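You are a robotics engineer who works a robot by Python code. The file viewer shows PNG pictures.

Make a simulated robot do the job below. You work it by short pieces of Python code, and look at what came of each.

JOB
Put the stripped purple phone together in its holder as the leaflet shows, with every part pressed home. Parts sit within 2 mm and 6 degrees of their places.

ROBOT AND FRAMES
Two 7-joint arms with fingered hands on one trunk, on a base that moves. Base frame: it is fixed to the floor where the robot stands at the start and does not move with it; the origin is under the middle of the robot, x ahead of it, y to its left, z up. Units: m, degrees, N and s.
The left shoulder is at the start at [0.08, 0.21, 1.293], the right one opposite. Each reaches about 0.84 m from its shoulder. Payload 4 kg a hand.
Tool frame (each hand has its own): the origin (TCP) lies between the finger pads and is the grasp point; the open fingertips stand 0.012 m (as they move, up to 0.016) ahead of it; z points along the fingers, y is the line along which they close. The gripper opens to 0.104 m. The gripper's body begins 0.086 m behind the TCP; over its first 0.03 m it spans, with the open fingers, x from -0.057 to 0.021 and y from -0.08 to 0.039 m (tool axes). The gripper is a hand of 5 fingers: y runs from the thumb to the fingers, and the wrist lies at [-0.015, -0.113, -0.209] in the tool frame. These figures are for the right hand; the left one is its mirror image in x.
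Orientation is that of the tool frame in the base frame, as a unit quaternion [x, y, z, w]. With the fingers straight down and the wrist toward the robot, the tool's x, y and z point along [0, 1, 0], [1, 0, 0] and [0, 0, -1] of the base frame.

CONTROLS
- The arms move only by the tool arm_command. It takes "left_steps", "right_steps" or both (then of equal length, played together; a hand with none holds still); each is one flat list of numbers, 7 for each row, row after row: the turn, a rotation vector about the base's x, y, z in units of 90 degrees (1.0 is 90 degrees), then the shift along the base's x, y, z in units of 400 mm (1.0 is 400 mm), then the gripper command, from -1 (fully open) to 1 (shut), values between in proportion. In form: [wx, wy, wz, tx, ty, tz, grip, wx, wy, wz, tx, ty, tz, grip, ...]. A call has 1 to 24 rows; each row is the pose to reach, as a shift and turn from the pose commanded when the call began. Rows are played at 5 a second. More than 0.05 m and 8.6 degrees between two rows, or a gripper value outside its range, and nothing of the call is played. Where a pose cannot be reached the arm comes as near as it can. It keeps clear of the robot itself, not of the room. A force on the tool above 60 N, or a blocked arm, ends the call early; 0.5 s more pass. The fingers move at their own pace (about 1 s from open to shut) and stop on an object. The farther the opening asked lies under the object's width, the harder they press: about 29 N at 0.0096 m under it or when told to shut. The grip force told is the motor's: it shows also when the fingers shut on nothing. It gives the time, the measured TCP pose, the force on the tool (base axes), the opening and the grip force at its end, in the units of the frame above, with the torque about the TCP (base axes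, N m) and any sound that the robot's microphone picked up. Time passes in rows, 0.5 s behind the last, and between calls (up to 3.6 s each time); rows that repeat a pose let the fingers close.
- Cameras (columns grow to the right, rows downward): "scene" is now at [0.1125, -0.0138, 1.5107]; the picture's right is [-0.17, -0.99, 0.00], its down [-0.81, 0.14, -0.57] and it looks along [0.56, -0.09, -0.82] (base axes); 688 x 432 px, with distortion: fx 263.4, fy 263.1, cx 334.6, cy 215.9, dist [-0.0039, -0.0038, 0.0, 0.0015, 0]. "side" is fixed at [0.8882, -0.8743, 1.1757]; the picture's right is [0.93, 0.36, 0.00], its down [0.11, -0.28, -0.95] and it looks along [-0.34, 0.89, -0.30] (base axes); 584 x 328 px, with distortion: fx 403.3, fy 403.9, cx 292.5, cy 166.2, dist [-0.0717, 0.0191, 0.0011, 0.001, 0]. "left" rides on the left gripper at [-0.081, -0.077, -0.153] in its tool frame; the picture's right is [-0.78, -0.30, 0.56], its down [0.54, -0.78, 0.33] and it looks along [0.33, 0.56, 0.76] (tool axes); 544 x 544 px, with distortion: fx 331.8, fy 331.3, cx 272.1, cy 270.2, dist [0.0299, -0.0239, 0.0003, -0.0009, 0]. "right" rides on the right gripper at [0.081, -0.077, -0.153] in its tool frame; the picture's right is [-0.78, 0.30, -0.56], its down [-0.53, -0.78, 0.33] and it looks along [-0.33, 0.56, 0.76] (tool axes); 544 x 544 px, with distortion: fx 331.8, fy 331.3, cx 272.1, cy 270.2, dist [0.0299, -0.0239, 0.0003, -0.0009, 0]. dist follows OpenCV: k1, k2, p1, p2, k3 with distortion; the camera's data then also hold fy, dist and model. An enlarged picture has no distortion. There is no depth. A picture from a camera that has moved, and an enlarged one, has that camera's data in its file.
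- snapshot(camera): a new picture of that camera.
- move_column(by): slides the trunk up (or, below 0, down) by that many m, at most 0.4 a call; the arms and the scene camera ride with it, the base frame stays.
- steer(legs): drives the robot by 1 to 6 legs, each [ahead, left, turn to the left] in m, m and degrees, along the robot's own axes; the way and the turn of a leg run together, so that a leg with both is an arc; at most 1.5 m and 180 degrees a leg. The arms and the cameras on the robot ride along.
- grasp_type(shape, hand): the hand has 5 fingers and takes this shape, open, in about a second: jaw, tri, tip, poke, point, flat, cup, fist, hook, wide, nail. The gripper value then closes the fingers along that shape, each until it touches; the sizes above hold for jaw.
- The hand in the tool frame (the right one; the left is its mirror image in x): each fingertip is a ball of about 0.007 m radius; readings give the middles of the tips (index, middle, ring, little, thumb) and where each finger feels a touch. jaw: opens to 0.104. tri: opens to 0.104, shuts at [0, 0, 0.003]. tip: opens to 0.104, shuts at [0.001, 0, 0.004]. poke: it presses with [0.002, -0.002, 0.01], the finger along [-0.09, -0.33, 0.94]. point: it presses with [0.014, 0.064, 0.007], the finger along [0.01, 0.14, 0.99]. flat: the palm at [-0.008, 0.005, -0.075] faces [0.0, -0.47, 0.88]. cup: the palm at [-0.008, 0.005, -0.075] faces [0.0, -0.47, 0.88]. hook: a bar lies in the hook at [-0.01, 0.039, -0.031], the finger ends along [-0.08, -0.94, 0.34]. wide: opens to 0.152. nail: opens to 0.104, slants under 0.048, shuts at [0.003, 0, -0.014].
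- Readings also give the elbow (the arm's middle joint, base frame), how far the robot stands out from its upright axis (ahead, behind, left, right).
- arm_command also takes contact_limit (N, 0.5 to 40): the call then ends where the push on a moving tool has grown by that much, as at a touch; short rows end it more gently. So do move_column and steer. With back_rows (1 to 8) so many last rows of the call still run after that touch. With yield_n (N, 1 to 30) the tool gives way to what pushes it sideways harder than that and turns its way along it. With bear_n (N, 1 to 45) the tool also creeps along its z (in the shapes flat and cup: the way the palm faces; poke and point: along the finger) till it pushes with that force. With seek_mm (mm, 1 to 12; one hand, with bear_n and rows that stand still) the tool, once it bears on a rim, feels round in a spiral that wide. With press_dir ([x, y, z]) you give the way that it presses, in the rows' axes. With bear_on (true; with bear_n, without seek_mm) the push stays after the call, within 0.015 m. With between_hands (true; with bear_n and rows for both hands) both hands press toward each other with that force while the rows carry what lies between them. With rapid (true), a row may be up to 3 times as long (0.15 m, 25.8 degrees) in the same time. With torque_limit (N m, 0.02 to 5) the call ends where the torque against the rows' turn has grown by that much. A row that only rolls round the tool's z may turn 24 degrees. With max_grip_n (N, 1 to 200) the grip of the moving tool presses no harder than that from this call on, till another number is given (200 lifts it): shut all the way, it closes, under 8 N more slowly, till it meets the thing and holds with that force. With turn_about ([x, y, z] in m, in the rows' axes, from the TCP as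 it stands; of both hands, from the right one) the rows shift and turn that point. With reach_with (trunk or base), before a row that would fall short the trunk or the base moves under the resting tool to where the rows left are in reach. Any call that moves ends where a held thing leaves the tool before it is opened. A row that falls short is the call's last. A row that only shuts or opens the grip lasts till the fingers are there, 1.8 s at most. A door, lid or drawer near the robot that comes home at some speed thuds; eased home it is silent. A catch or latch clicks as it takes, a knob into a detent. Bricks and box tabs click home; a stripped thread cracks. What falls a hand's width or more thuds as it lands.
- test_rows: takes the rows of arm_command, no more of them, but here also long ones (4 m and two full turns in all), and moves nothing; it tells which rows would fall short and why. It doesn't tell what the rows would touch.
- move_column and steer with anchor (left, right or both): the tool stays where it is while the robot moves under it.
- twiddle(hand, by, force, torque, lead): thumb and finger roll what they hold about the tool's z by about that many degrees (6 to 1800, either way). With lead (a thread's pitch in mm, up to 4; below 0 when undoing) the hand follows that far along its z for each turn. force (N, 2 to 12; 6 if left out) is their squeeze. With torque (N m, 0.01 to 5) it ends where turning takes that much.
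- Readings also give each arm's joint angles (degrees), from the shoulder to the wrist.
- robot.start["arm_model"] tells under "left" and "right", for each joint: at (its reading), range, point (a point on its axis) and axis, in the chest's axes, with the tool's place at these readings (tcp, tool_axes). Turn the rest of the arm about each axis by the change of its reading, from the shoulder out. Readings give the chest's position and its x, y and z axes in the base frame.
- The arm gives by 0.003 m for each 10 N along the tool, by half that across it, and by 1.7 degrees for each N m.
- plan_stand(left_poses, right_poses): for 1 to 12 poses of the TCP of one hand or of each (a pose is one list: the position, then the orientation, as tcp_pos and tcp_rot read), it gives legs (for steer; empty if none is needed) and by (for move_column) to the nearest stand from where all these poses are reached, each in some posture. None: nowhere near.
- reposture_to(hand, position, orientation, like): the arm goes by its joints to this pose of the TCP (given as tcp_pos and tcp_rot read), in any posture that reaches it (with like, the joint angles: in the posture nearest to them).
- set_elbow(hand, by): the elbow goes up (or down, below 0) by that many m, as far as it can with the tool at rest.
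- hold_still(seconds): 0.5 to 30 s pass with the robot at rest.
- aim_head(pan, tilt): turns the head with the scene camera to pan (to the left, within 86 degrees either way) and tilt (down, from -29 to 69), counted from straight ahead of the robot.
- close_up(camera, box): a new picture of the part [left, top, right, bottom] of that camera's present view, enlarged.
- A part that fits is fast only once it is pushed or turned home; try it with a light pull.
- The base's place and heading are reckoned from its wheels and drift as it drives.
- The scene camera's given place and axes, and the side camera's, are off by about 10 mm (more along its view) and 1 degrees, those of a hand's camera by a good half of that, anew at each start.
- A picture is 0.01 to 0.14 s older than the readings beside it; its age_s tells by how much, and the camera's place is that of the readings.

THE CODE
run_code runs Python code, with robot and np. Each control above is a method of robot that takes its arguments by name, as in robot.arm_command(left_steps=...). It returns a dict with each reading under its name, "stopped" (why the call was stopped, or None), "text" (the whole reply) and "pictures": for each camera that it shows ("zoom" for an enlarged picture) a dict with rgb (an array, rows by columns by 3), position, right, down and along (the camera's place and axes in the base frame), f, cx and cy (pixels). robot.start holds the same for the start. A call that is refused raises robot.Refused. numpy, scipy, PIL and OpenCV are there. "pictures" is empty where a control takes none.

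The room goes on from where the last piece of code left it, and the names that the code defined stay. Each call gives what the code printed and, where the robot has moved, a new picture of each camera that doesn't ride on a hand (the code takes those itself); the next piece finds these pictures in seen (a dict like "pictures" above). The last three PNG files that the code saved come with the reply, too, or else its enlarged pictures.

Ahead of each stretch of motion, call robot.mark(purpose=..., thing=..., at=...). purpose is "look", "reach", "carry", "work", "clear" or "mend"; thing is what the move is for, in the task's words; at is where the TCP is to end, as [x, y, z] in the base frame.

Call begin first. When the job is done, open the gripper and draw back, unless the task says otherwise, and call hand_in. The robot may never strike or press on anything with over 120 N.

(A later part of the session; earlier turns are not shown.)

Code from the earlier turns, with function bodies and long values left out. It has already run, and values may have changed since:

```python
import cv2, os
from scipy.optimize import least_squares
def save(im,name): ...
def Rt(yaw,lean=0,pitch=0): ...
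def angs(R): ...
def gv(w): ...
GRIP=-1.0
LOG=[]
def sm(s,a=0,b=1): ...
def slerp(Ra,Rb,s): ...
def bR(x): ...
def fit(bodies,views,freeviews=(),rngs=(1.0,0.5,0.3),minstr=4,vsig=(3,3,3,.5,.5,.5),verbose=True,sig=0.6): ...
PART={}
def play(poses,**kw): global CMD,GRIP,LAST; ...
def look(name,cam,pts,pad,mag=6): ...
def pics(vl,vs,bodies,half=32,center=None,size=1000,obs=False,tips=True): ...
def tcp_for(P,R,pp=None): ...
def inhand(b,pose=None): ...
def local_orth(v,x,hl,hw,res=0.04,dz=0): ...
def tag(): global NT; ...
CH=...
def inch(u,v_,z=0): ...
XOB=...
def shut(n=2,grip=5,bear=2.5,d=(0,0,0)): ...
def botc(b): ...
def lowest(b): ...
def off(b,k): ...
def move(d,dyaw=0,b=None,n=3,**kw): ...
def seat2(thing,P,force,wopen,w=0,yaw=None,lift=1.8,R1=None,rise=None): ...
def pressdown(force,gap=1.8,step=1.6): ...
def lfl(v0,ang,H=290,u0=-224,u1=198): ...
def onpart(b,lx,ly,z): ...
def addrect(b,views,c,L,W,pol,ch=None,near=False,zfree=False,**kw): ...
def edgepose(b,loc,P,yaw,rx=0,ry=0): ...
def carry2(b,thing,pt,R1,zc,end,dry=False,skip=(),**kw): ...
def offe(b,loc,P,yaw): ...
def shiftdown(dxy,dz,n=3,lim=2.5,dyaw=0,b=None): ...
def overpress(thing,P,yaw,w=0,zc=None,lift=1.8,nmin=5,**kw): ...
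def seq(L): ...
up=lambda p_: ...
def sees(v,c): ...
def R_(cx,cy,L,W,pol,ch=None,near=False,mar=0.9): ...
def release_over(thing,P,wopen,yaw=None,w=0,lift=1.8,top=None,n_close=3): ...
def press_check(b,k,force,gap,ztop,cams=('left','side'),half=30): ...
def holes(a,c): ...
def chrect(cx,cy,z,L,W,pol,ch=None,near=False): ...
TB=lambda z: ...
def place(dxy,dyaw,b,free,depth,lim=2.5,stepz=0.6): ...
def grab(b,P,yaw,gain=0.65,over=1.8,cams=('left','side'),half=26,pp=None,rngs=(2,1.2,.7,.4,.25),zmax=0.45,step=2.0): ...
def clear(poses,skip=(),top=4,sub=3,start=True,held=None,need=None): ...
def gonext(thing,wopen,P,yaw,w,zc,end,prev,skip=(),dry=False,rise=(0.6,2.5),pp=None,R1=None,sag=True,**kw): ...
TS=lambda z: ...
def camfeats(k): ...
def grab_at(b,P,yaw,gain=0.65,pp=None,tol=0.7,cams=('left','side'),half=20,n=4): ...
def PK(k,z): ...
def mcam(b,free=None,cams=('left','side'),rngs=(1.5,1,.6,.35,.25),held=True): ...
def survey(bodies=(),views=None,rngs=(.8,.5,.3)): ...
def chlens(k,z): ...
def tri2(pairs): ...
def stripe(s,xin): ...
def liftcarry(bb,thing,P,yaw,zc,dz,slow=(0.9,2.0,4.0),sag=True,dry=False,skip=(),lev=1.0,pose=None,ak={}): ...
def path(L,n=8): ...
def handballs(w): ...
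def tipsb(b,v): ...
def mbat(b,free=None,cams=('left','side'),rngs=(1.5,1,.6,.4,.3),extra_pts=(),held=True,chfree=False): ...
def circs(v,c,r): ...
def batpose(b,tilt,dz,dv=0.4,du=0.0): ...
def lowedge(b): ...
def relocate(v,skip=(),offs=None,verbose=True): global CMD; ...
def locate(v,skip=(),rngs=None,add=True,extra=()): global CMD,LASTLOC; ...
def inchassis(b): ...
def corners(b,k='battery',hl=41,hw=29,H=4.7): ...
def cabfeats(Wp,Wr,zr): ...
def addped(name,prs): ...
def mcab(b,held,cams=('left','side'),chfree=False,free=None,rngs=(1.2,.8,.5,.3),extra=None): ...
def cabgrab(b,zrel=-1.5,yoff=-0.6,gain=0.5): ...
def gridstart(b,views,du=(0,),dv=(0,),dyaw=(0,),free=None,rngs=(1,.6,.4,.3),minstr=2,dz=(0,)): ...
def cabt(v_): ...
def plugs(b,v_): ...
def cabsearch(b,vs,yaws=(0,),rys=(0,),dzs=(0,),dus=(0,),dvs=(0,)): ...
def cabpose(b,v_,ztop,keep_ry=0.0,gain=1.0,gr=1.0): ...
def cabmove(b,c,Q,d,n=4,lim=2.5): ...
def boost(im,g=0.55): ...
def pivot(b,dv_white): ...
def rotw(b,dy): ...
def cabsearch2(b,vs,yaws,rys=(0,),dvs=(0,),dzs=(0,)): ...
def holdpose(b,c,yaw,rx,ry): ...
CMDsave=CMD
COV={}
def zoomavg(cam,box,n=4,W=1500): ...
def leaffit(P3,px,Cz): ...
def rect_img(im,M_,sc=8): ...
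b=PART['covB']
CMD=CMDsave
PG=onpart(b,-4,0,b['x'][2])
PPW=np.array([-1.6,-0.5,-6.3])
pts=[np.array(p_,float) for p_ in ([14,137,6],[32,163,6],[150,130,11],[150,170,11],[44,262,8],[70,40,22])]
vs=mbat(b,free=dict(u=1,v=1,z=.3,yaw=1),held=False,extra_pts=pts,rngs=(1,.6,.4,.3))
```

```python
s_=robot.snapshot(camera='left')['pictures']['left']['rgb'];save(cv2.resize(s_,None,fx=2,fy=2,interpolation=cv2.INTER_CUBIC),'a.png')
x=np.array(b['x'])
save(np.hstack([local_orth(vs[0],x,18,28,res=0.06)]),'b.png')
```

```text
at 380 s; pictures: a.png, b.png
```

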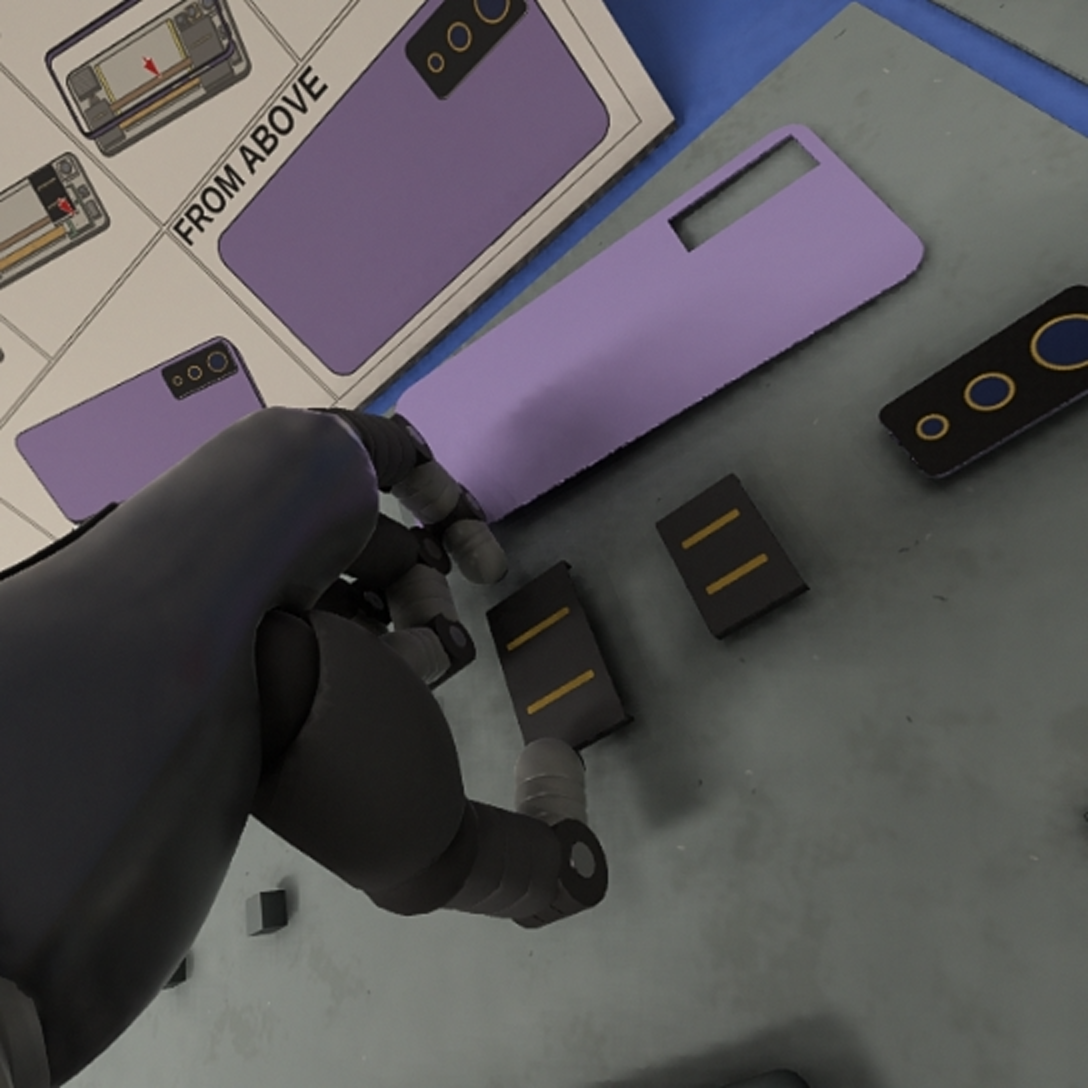

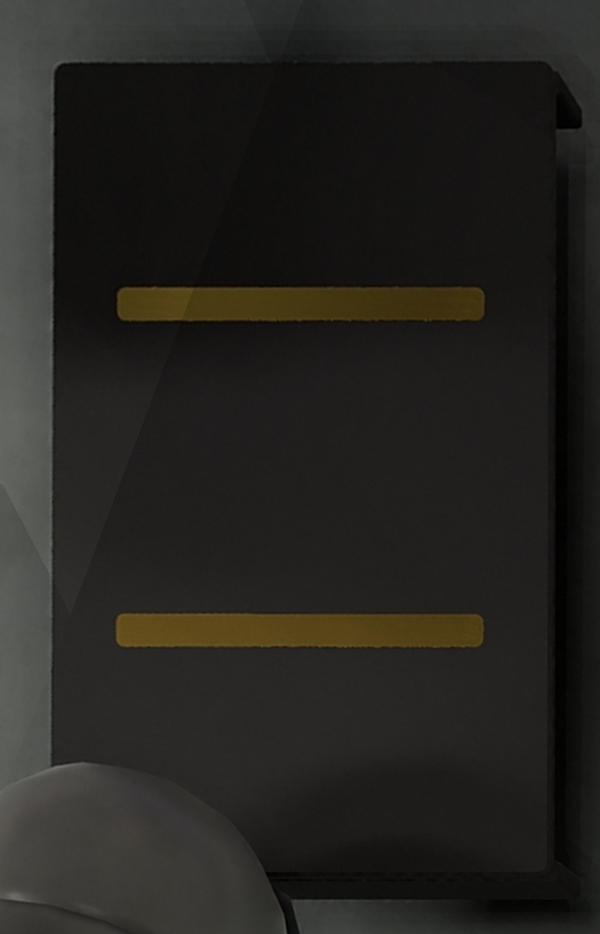

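```python
L9h,_=zoomavg('left',[22,0,132,80],n=3,W=1400);save(L9h,'a.png');print(L9h.shape)
vBK=look(tag()+'_left','left',[[55,195,10],[55,285,10],[225,190,10],[225,270,10],[180,135,10],[235,135,10]],8);vBK['pose']=vs[0]['pose']
LFA,_=zoomavg('left',[100,0,315,195],n=1,W=1100);save(LFA,'b.png')
```

```text
(1400, 1400, 3)
at 380 s; pictures: a.png, b.png
```

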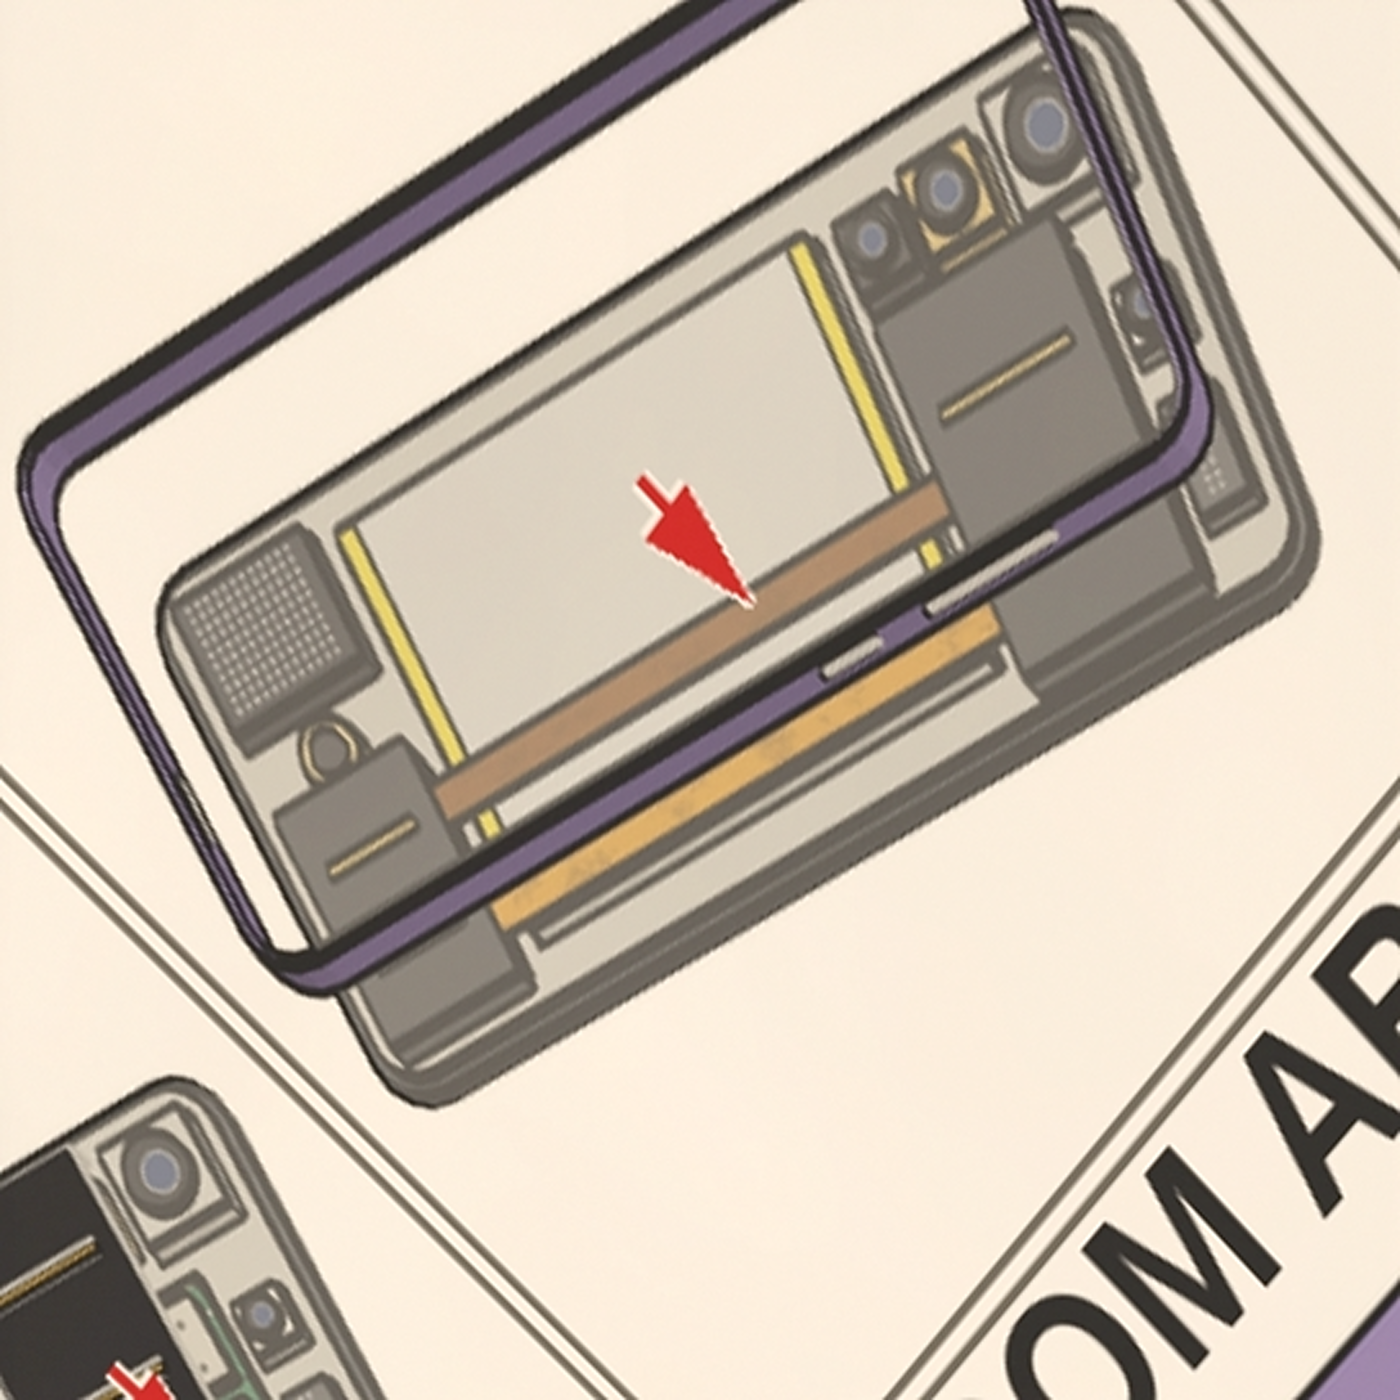

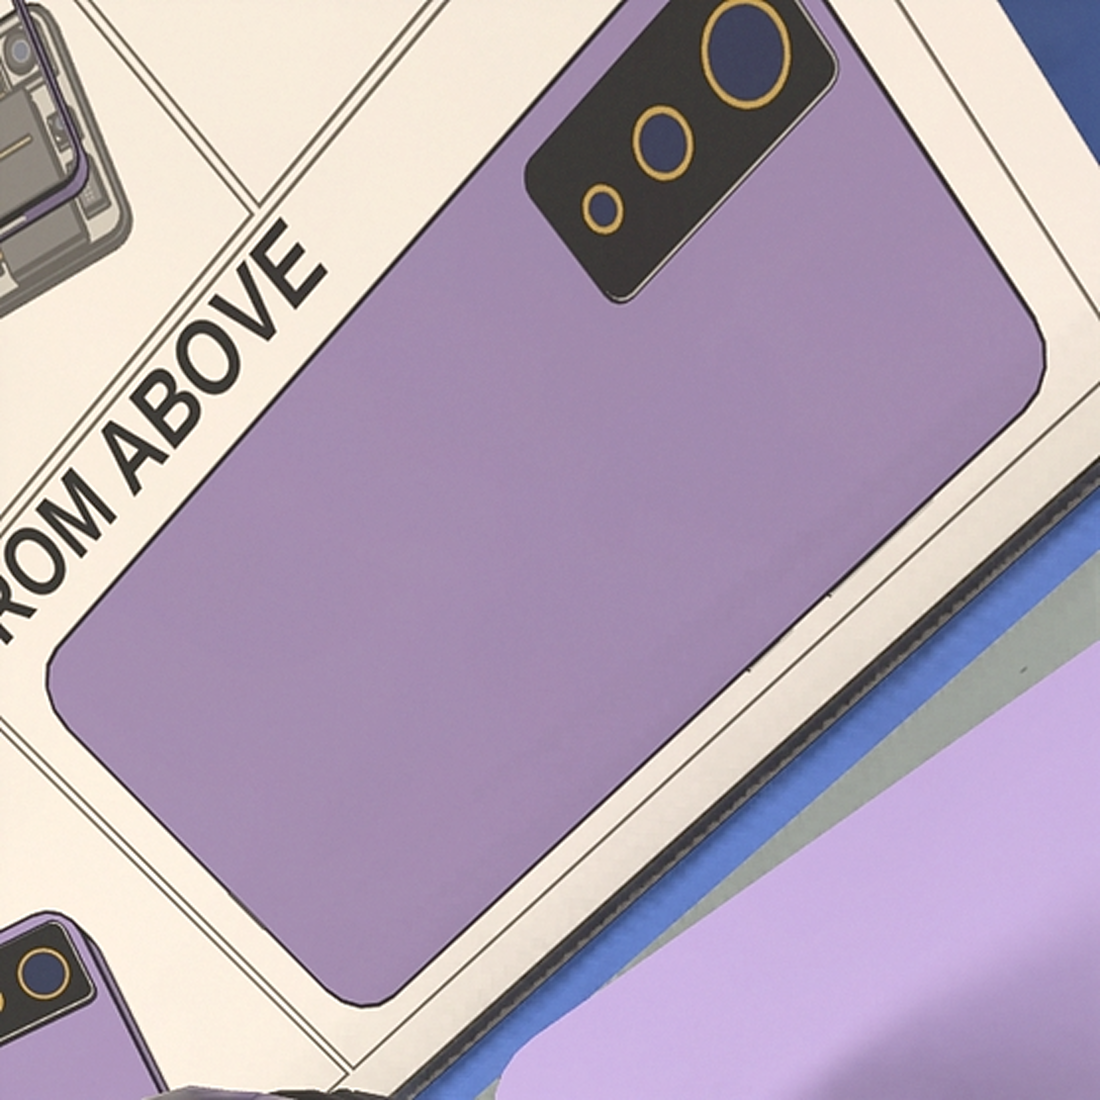

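```python
Pp=[((69.5,23,26.8),(1046,126)),((53,23,26.8),(945,190)),((40.5,23,26.2),(872,239)),((-65,6,24),(328,748))]
Ln=[(1,29,25,(500,432)),(1,29,25,(750,270)),(1,-6,25.3,(500,744)),(1,-6,25.3,(880,514)),(1,-12,25.3,(520,777)),(1,-12,25.3,(900,546)),(1,-28.5,25.3,(520,925)),(1,-28.5,25.3,(980,644)),
    (0,-48,25,(350,541)),(0,-48,25,(452,757)),(0,31,25,(802,254)),(0,31,25,(896,482))]
Cz=np.array([-4.0,-4.7])
def Hof(h): return np.r_[h,1].reshape(3,3)
def app(H,p): q=np.c_[np.atleast_2d(p),np.ones(len(np.atleast_2d(p)))]@H.T;return q[:,:2]/q[:,2:]
def res(h):
    H=Hof(h);r_=[]
    for P,q in Pp: r_+=list(app(H,(np.array(q)-(P[2]-26.3)*Cz)/700)[0]-P[:2])
    for ax,val,z_,q in Ln: r_.append(app(H,(np.array(q)-(z_-26.3)*Cz)/700)[0][ax]-val)
    return np.array(r_)
A=np.array([[*(np.array(q)/700),1] for P,q in Pp]+[[507/700,932/700,1]]);B=np.array([P[:2] for P,q in Pp]+[(-53,-28.5)]);h0=np.r_[np.linalg.lstsq(A,B,rcond=None)[0].T.ravel(),0,0]
s=least_squares(res,h0);print(np.round(s.fun,2));H9=np.linalg.inv(Hof(s.x))
sc=8;us=np.arange(-90,90,1/sc);vs_=np.arange(45,-45,-1/sc);G=np.stack(np.meshgrid(us,vs_),-1).reshape(-1,2);G=(app(H9,G)*700).reshape(len(vs_),len(us),2)
out=cv2.remap(L9h,G[...,0].astype(np.float32),G[...,1].astype(np.float32),cv2.INTER_CUBIC)
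def R4(c,L,W,col): cv2.rectangle(out,(int(round((c[0]-L/2+90)*sc)),int(round((45-c[1]-W/2)*sc))),(int(round((c[0]+L/2+90)*sc)),int(round((45-c[1]+W/2)*sc))),col,1)
for c,L,W in (((-65,-16.5),24,35),((51,-11),30,49)):
    R4(c,L,W,(0,255,0))
    for s_ in(-1,1): R4((c[0],c[1]+s_*W*.2),L-8,2,(255,0,0))
R4((-8.5,-9),90,6,(0,0,255));R4((-8.5,-24),90,9,(0,0,255))
save(out,'a.png')
print('big stripe',app(Hof(s.x),np.array([[943,417],[1070,339]])/700),'small',app(Hof(s.x),np.array([[331,874],[414,824]])/700))
```

```text
[ 0.09 -0.05  0.2  -0.04  0.37  0.13 -0.09  0.51 -0.27 -0.03 -0.29 -0.57  0.47  0.47 -0.58  0.26  0.01  0.26 -0.55 -0.29]
big stripe [[40.9745 -0.8893]
 [62.0514 -0.9125]] small [[-72.7991 -10.262 ]
 [-57.3397 -10.3244]]
at 380 s; pictures: a.png
```

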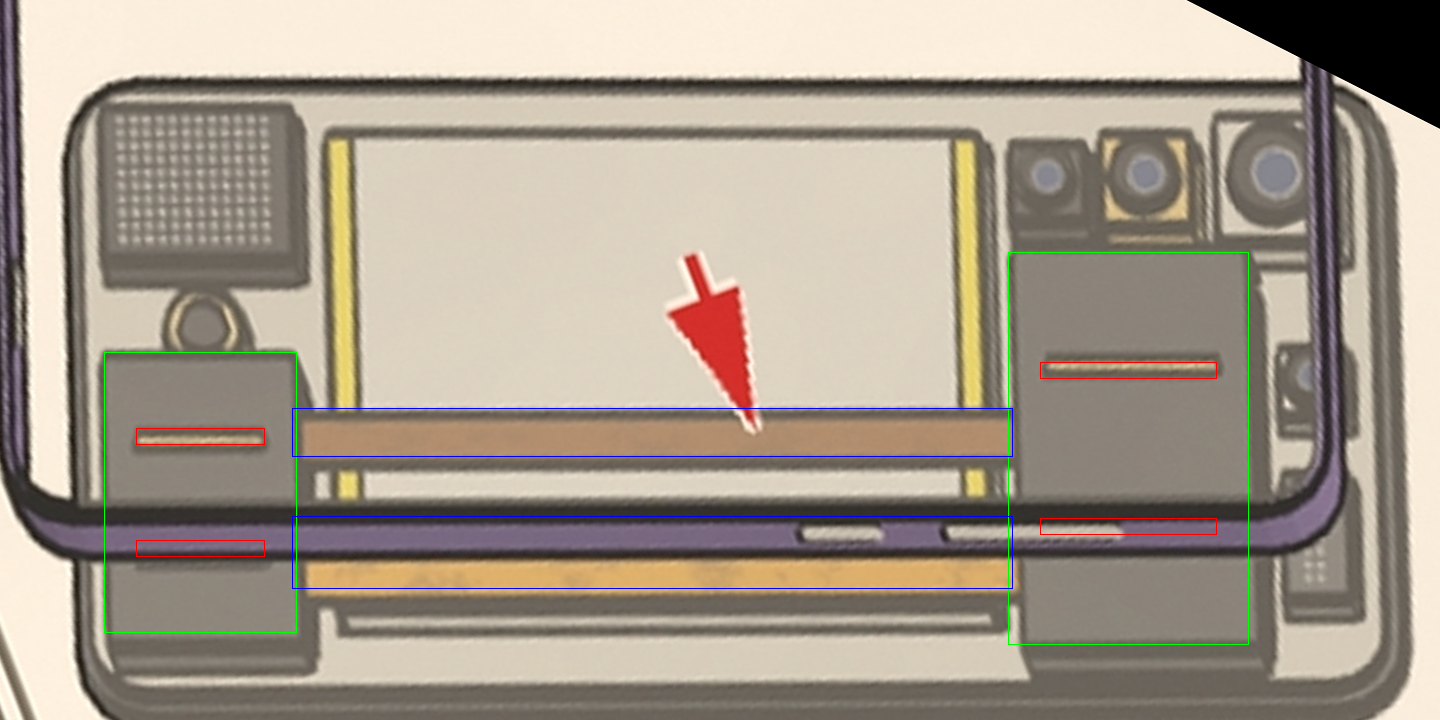

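```python
def nailsin(b,pp): 
    q=(CMD[0]+CMD[1]@pp-b['x'][:3])@bR(np.array(b['x']));print('   nails in part',np.round(q,2));return q
def lower_to(b,loc,pp,yaw=None,gain=0.6,n=4,lim=2.0,R1=None):
    x=np.array(b['x']);P=x[:3]+bR(x)@np.array(loc,float);R1=Rt(x[3] if yaw is None else yaw) if R1 is None else R1;p0,Ra=CMD;R1=slerp(Ra,R1,0.7);d=tcp_for(P,R1,pp)-p0;d[:2]*=gain;print('  cmd',np.round(d,2))
    return play([(p0+np.r_[d[:2]*min(1,i/2),d[2]*sm(i/n)],slerp(Ra,R1,min(1,i/2)),GRIP) for i in range(1,n+1)],contact_limit=lim)
lower_to(b,[-3.8,-0.3,-1.7],PPW)
vs=mbat(b,free=dict(u=1,v=1,z=.3,yaw=1),held=False,extra_pts=pts,rngs=(1,.6,.4,.3));q=nailsin(b,PPW)
pics(vs[0],vs[1],[b],half=45)
```

```text
cmd [-0.54 -0.03 -6.6 ]
t=380.9 stop: None | tcp [ 77.45 149.5    4.71] ang [ 0.03 -0.04  0.04] F [-0.  -0.2 -0.5] w 48.3 gf 0.1 idx [ -0.9  31.1 -13.8] th [ -1.5 -31.9 -14.5]
   > left joints allow a turn about the tool's z of: [130.0, -100.0]
    err [-0.3  -0.68  1.31] [ 0.23 -0.12 -0.04]
   true tcp [ 76.72 149.55   2.98] [ 0.36  0.09 -0.05]  read-true [ 0.73 -0.06  1.73] [-0.33 -0.12  0.09] score 95/131
covB     [ 83.05 149.68  11.61   0.16   0.     0.    29.8   48.7    4.4 ] sd [0.04 0.03 0.06 0.05] v199_left:141/0.35 v199_side:150/0.44
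   tips in part: idx [-5.5 31.   5.1] mid [-15.2  -4.7  39.5] th [ -4.7 -32.    5.9]
   nails in part [-4.72 -0.6  -2.33]
at 381 s; pictures: scene, side, a.png, b.png
```

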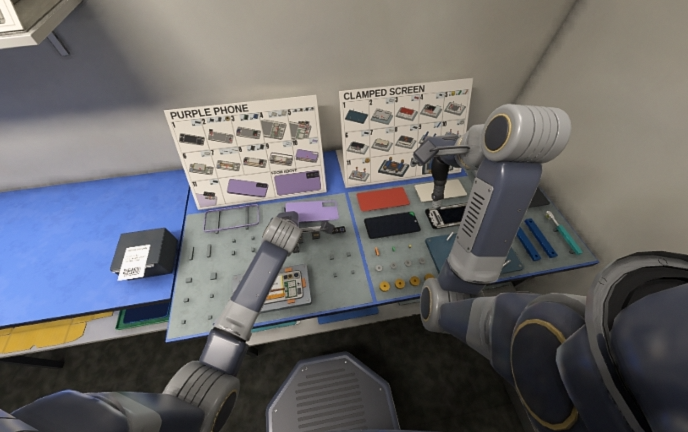

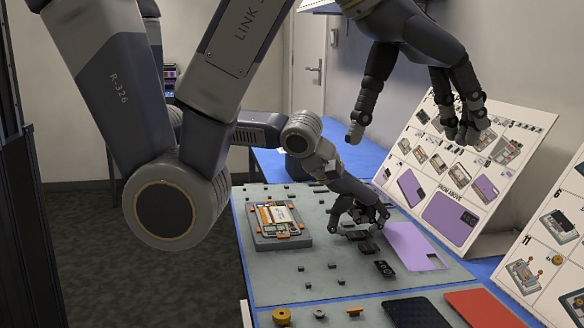

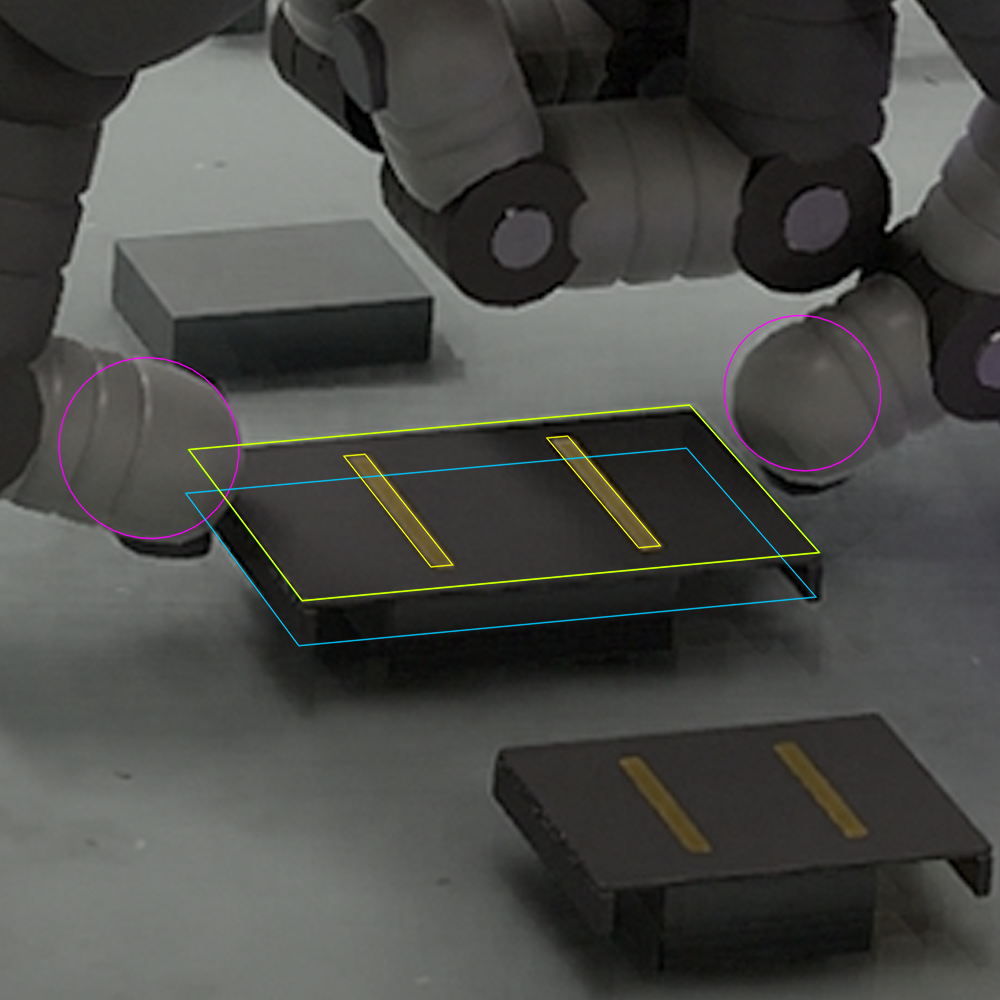

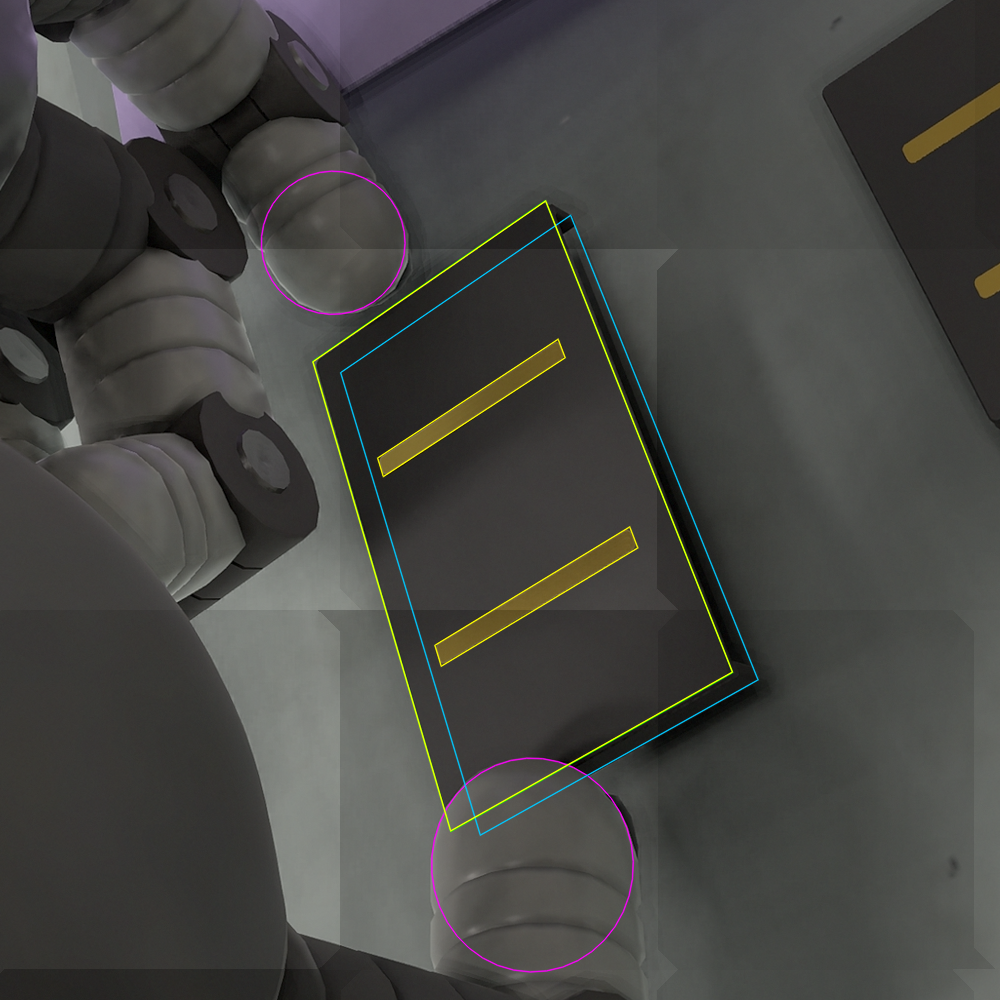

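```python
shut(bear=None)
vs=mbat(b,free=dict(u=1,v=1.5,z=.3,yaw=2,rx=1),held=False,extra_pts=pts,rngs=(1.8,1,.6,.4,.3));q=nailsin(b,PPW);inhand(b)
pics(vs[0],vs[1],[b],half=45)
```

```text
t=382.2 stop: None | tcp [ 77.4  149.41   4.81] ang [ 0.03 -0.04  0.04] F [-0.8 -0.1  1. ] w 42.6 gf 5.4 idx [ -0.1  29.  -14. ] th [ -1.8 -30.  -14.9]
   > left_mean force: [-0.31, -0.03, 0.64]
   > left_touch: [[0.0021, 0.0254, -0.008], -, -, -, [0.0013, -0.024, -0.0068]]
   > left joints allow a turn about the tool's z of: [130.0, -100.0]
    err [ 0.67 -0.14  1.83] [ 0.09 -0.12 -0.33]
   true tcp [ 76.72 149.7    3.17] [0.19 0.18 0.02]  read-true [ 0.67 -0.28  1.63] [-0.16 -0.22  0.02] score 93/128
covB     [ 83.33 150.12  11.47   0.27  -0.1    0.    29.8   48.7    4.4 ] sd [0.04 0.04 0.07 0.05 0.06] v200_left:146/0.23 v200_side:146/0.08
   tips in part: idx [-6.4 28.6  5.8] mid [-15.6  -5.1  44.9] th [ -4.8 -30.4   6.5]
   nails in part [-4.99 -0.89 -2.01]
   in hand [-6.58  0.4  -8.32]
at 382 s; pictures: scene, side, a.png, b.png
```

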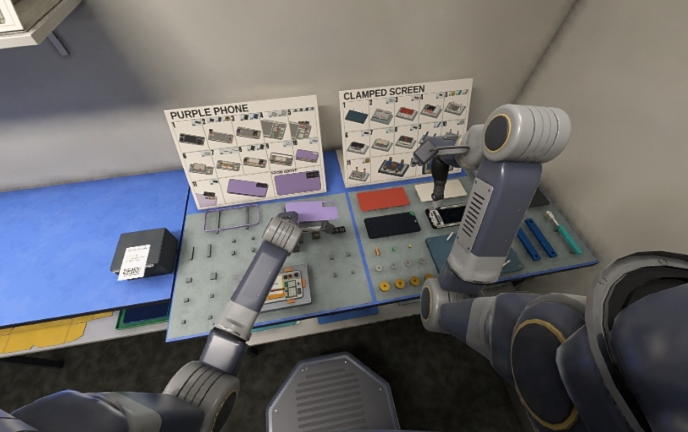

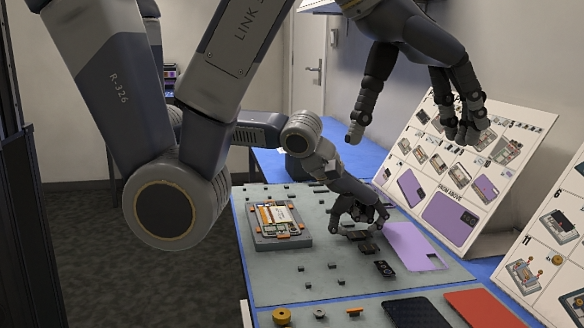

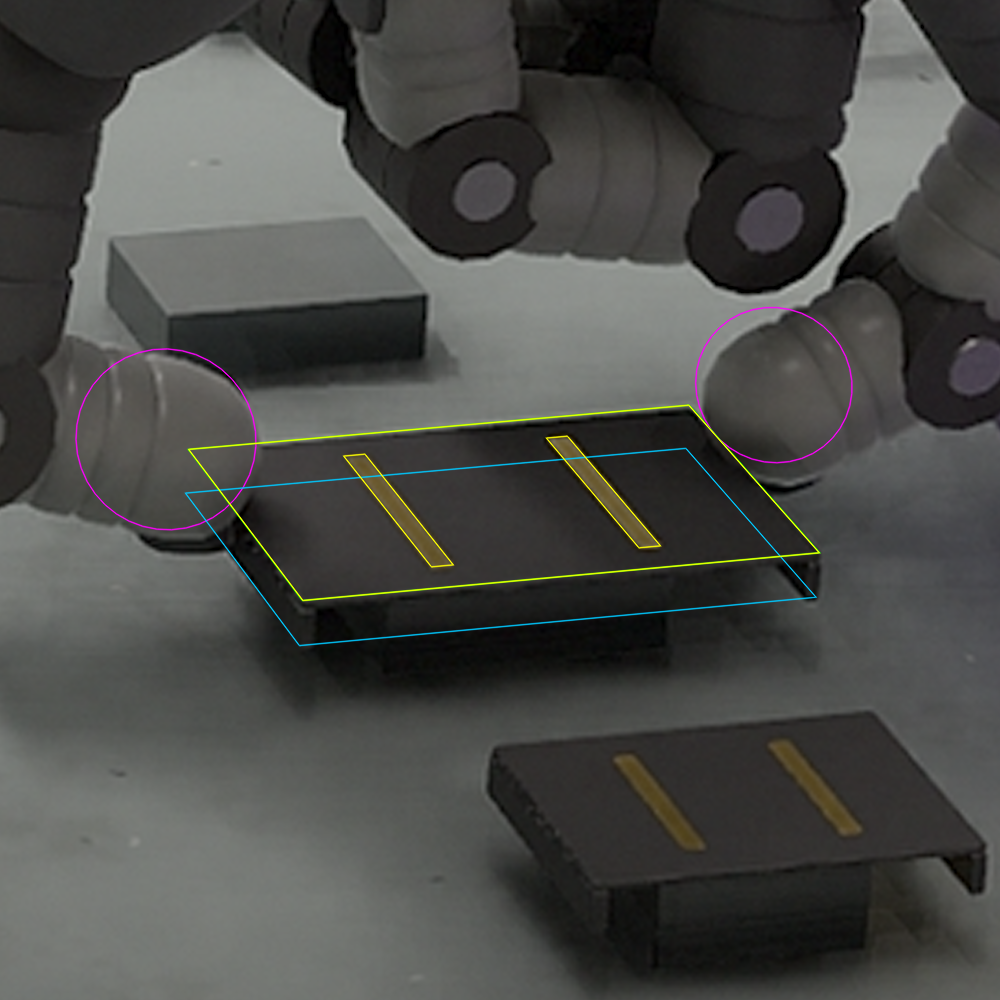

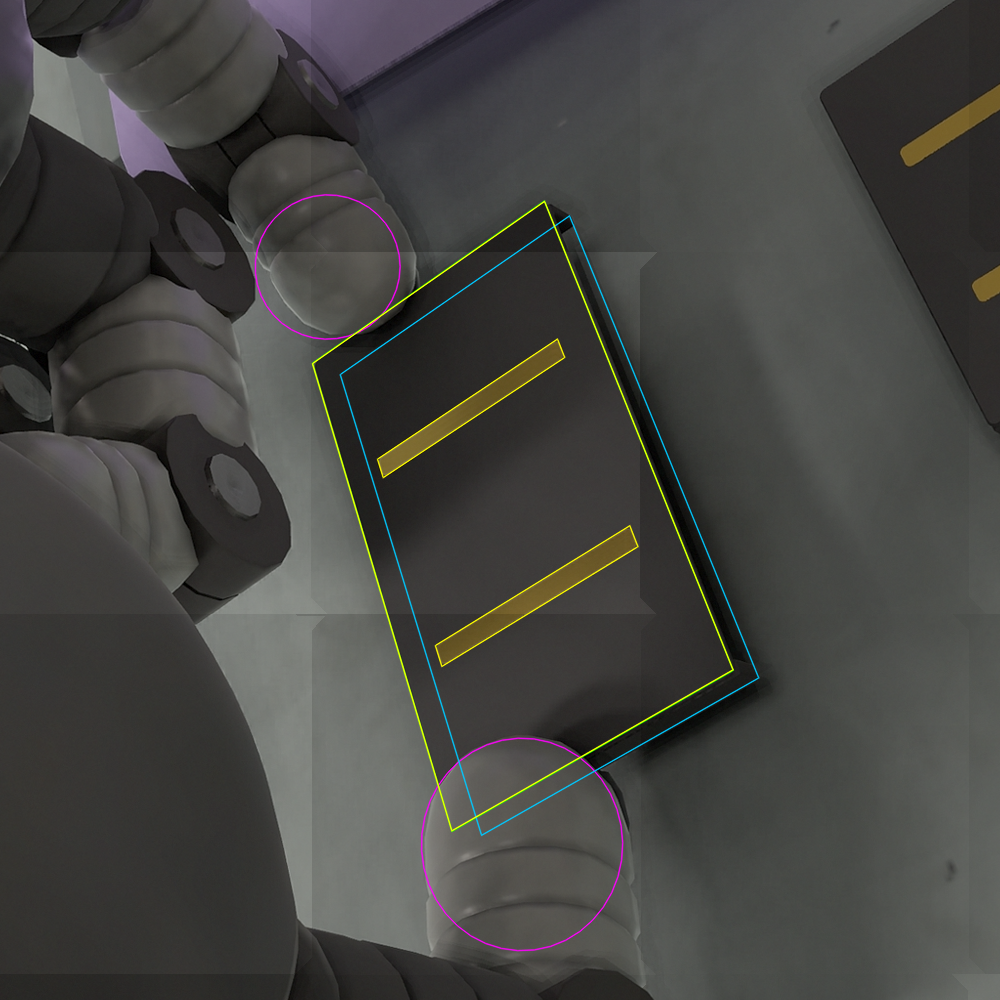

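```python
b['gone']=True;b['wgrip']=43
XOB['restCB']=(83,150,0,18,28,0,10.7)
TCB=lambda z_: inch(51,-10.9,z_)
pose=holdpose(b,TCB(31.5),CH['x'][3],0,0)
pts=[inch(u_,v_,22) for u_ in(-20,88) for v_ in(-45,45)]
liftcarry(b,'big black cover',None,0,zc=31,dz=4.5,slow=(1.2,3,6),sag=False,pose=pose,skip=['restCB'],ak=dict(a=0.1,b=0.88,up=0.35,dn=0.75,nmin=9))
vs=mbat(b,extra_pts=pts,chfree=True,free=dict(u=1,v=1,z=1,yaw=1.5,rx=2,ry=2));inchassis(b)
pics(vs[0],vs[1],[b],half=45)
```

```text
to [ 44.28 -11.6   23.2 ] [-0.3  0.2  0.1]
  clear: cabOP 1.5(part@8.0), cabBP 1.5(part@8.0), shBP 2.5(part@8.0), shSP 2.7(part@8.0), cam1P 2.8(part@8.0), cam2L 3.3(idx@8.0)  n=9
Traceback (most recent call last):
  File "code263", line 6, in <module>
    liftcarry(b,'big black cover',None,0,zc=31,dz=4.5,slow=(1.2,3,6),sag=False,pose=pose,skip=['restCB'],ak=dict(a=0.1,b=0.88,up=0.35,dn=0.75,nmin=9))
    ~~~~~~~~~^^^^^^^^^^^^^^^^^^^^^^^^^^^^^^^^^^^^^^^^^^^^^^^^^^^^^^^^^^^^^^^^^^^^^^^^^^^^^^^^^^^^^^^^^^^^^^^^^^^^^^^^^^^^^^^^^^^^^^^^^^^^^^^^^^^^^^^^^
  File "code165", line 9, in liftcarry
    ps_=pre+arch(pt,R1,None,zc=zc,start=(pre[-1][0],Ra) if pre else None,**k);print('  to',np.round(pt,2),np.round(angs(R1),1));clear(ps_[len(pre):],skip=list(skip)+[bb['name']],held=bb,top=6,start=False)
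                                                                                                                                ~~~~~^^^^^^^^^^^^^^^^^^^^^^^^^^^^^^^^^^^^^^^^^^^^^^^^^^^^^^^^^^^^^^^^^^^^^^^
  File "code133", line 20, in clear
    if not start and len(poses)>1 and m<(GUARD if need is None else need): raise RuntimeError('too close')
                                                                           ^^^^^^^^^^^^^^^^^^^^^^^^^^^^^^^
RuntimeError: too close
at 382 s; pictures: none, as the robot has not moved
```

```python
def covpts(L_,W_,H_=4.4):
    xs=np.linspace(-L_/2,L_/2,8)
    return np.array([[x_,y_,-H_] for x_ in xs for y_ in(-W_/2,-W_/2+1.3,W_/2-1.3,W_/2)]+[[x_,y_,-0.8] for x_ in xs for y_ in np.linspace(-W_/2,W_/2,10)])
b['pts']=covpts(30,49)
pose=holdpose(b,TCB(32.0),CH['x'][3],0,0)
liftcarry(b,'big black cover',None,0,zc=31,dz=4.5,slow=(1.2,3,6),sag=False,pose=pose,skip=['restCB'],ak=dict(a=0.1,b=0.88,up=0.35,dn=0.75,nmin=9))
vs=mbat(b,extra_pts=pts,chfree=True,free=dict(u=1,v=1,z=1,yaw=1.5,rx=2,ry=2));inchassis(b)
pics(vs[0],vs[1],[b],half=45)
```

```text
to [ 44.28 -11.6   23.7 ] [-0.3  0.2  0.1]
  clear: cam1P 3.0(part@8.0), cam2L 3.7(idx@8.0), batP 3.9(part@8.0), cam2P 4.5(part@8.0), cam1L 4.6(part@8.0), cam3L 4.6(idx@8.0)  n=9
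t=385.1 stop: None | tcp [ 43.44 -11.47  22.07] ang [-0.74 -0.28  0.31] F [-0.1  0.3 -0.9] w 42.6 gf 5.2 idx [ -0.1  29.  -14. ] th [ -1.8 -30.  -14.9]
   > left_touch: [[0.0029, 0.0254, -0.0078], -, -, -, [0.0021, -0.0237, -0.0069]]
   > left joints allow a turn about the tool's z of: [140.0, -80.0]
    err [-0.83  0.13 -1.63] [ 0.18 -0.47 -0.49]
   true tcp [ 44.82 -11.34  22.4 ] [-0.59 -0.24  0.29]  read-true [-1.38 -0.13 -0.33] [-0.16 -0.05  0.02] score 191/301
   chassis [ 0.48 -0.25 21.85 -0.16]
covB     [ 51.36 -10.56  29.05  -0.51   0.57   2.79  29.8   48.7    4.4 ] sd [0.05 0.04 0.08 0.09 0.07 0.17] v201_left:145/0.23 v201_side:135/0.05
   in hand [-6.55  0.53 -7.39]
   tilt in hand [-180.    -3.2  180. ]
   tips in part: idx [-6.8 28.2  6.9] mid [-17.9  -4.1  49. ] th [ -5.2 -30.8   8.2]
   in chassis [ 50.91 -10.17  29.05] yaw -0.35 rx 0.57 ry 2.79
at 385 s; pictures: scene, side, a.png, b.png
```

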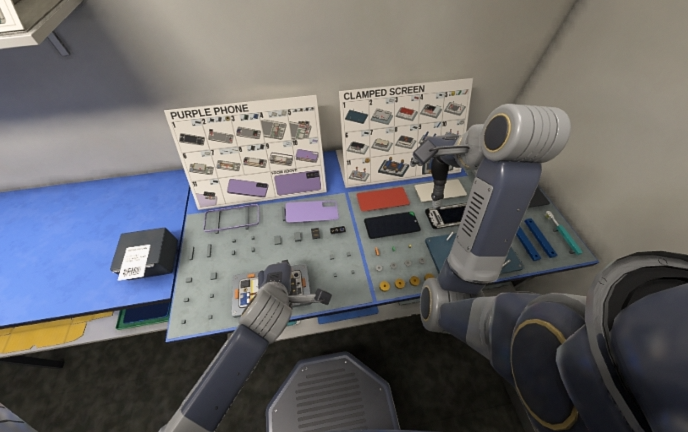

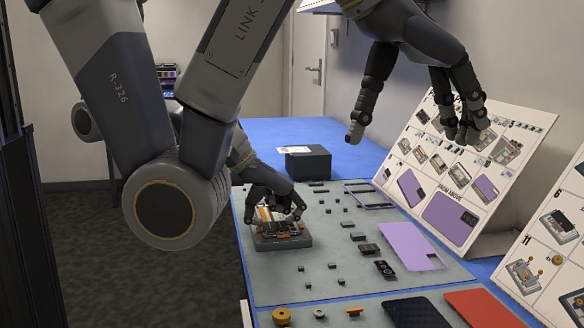

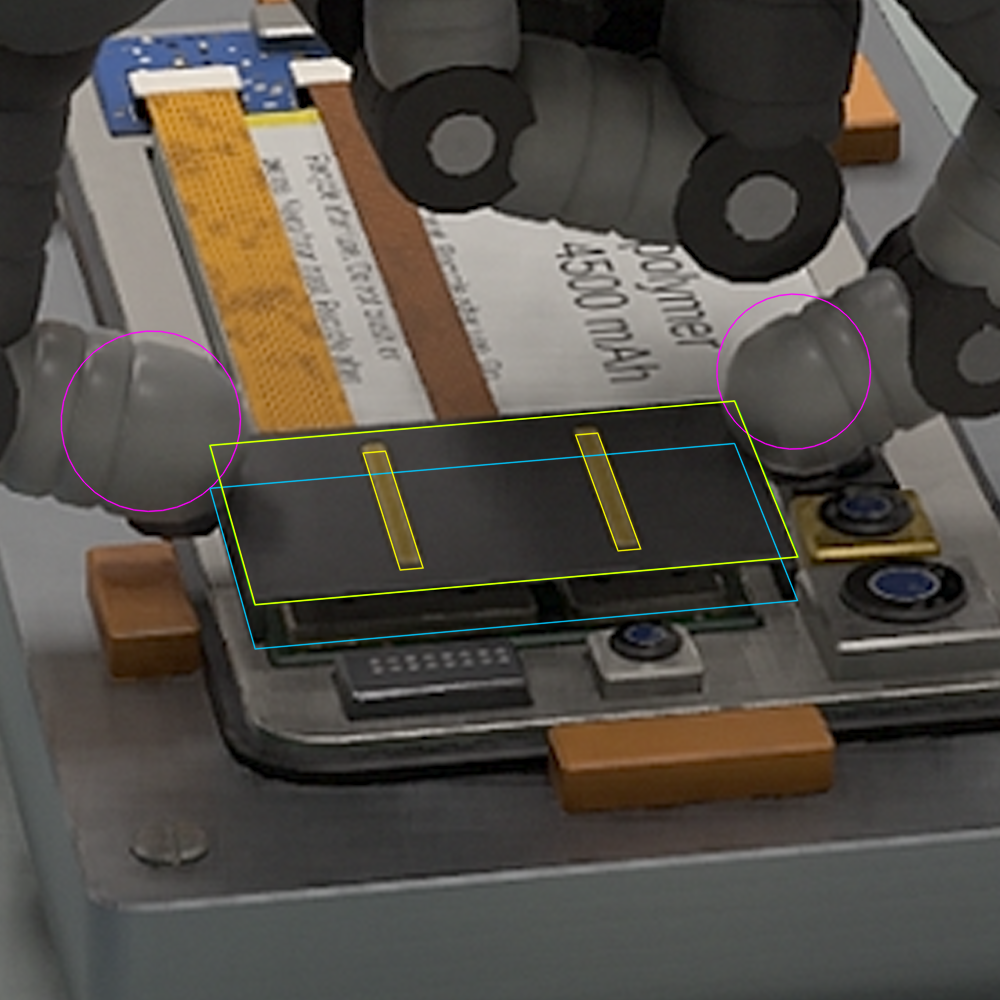

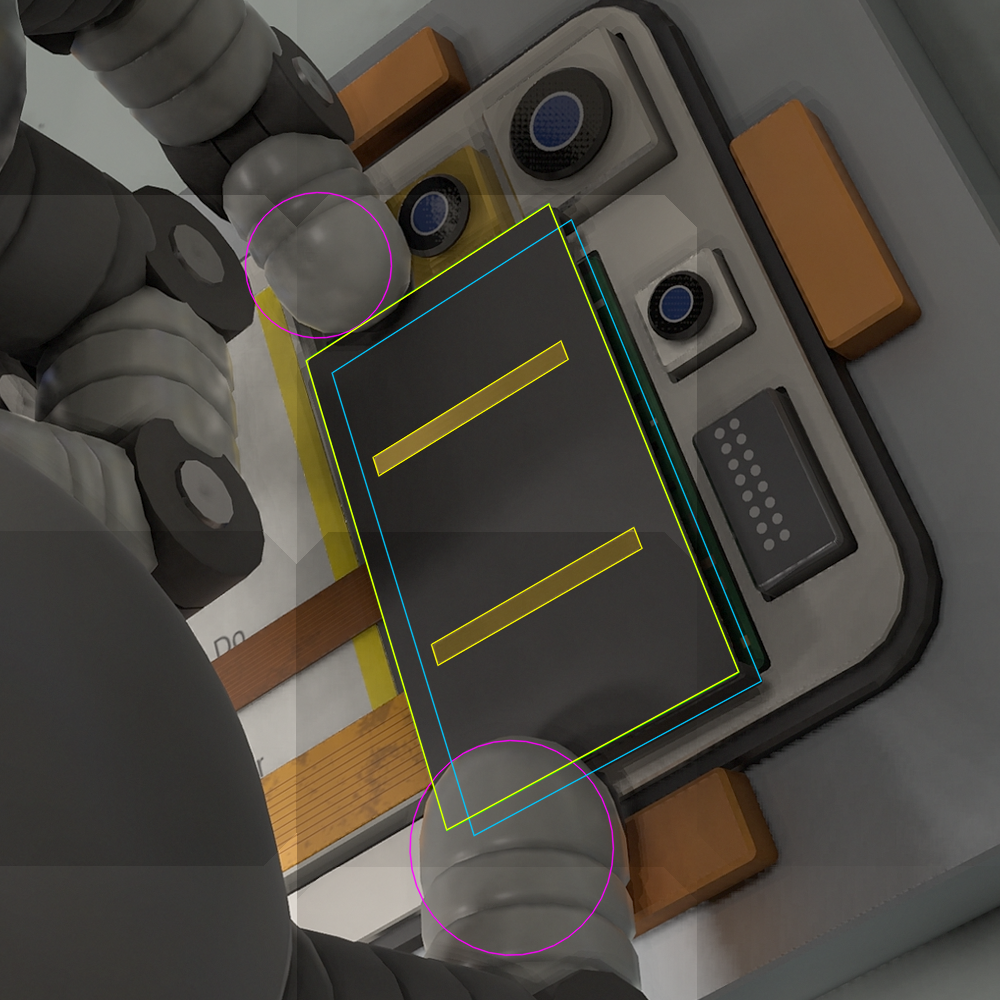

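```python
def multifit(b,vs,free,starts,rngs=(1.2,.7,.4,.3),minstr=2):
    best=None;x0=list(b['x'])
    for d in starts:
        b['x']=[float(a) for a in np.array(x0)+np.r_[d,np.zeros(9-len(d))]];b['free']=free
        try: s=fit([b],vs,rngs=rngs,minstr=minstr,verbose=False)
        except Exception: continue
        sc=np.sum(np.exp(-(s.fun[:-len(free)]/0.7)**2))
        if best is None or sc>best[0]: best=(sc,list(b['x']))
    b['x']=best[1];fit([b],vs,rngs=(.4,.3),minstr=minstr);print('   score %.0f'%best[0])
b['feats']=b['feats'][:2]+[('rect',dict(c=np.zeros(3),L=29.9,W=48.9,pol=0,sides='lt',mar=1.5,step=1.5))]
multifit(b,vs,dict(u=1,v=1,z=1,yaw=1.5,rx=2,ry=3),[(0,0,dz,0,0,ry) for dz in(0,.5) for ry in(0,1.5,3)]);inhand(b);inchassis(b)
pics(vs[0],vs[1],[b],half=35)
```

```text
covB     [ 51.71 -10.81  29.53  -0.4    0.1    3.03  29.8   48.7    4.4 ] sd [0.04 0.03 0.06 0.06 0.07 0.13] v201_left:166/0.24 v201_side:171/0.36
   score 199
   in hand [-6.91  0.29 -7.87]
   in chassis [ 51.26 -10.42  29.53] yaw -0.24 rx 0.10 ry 3.03
at 385 s; pictures: a.png, b.png
```

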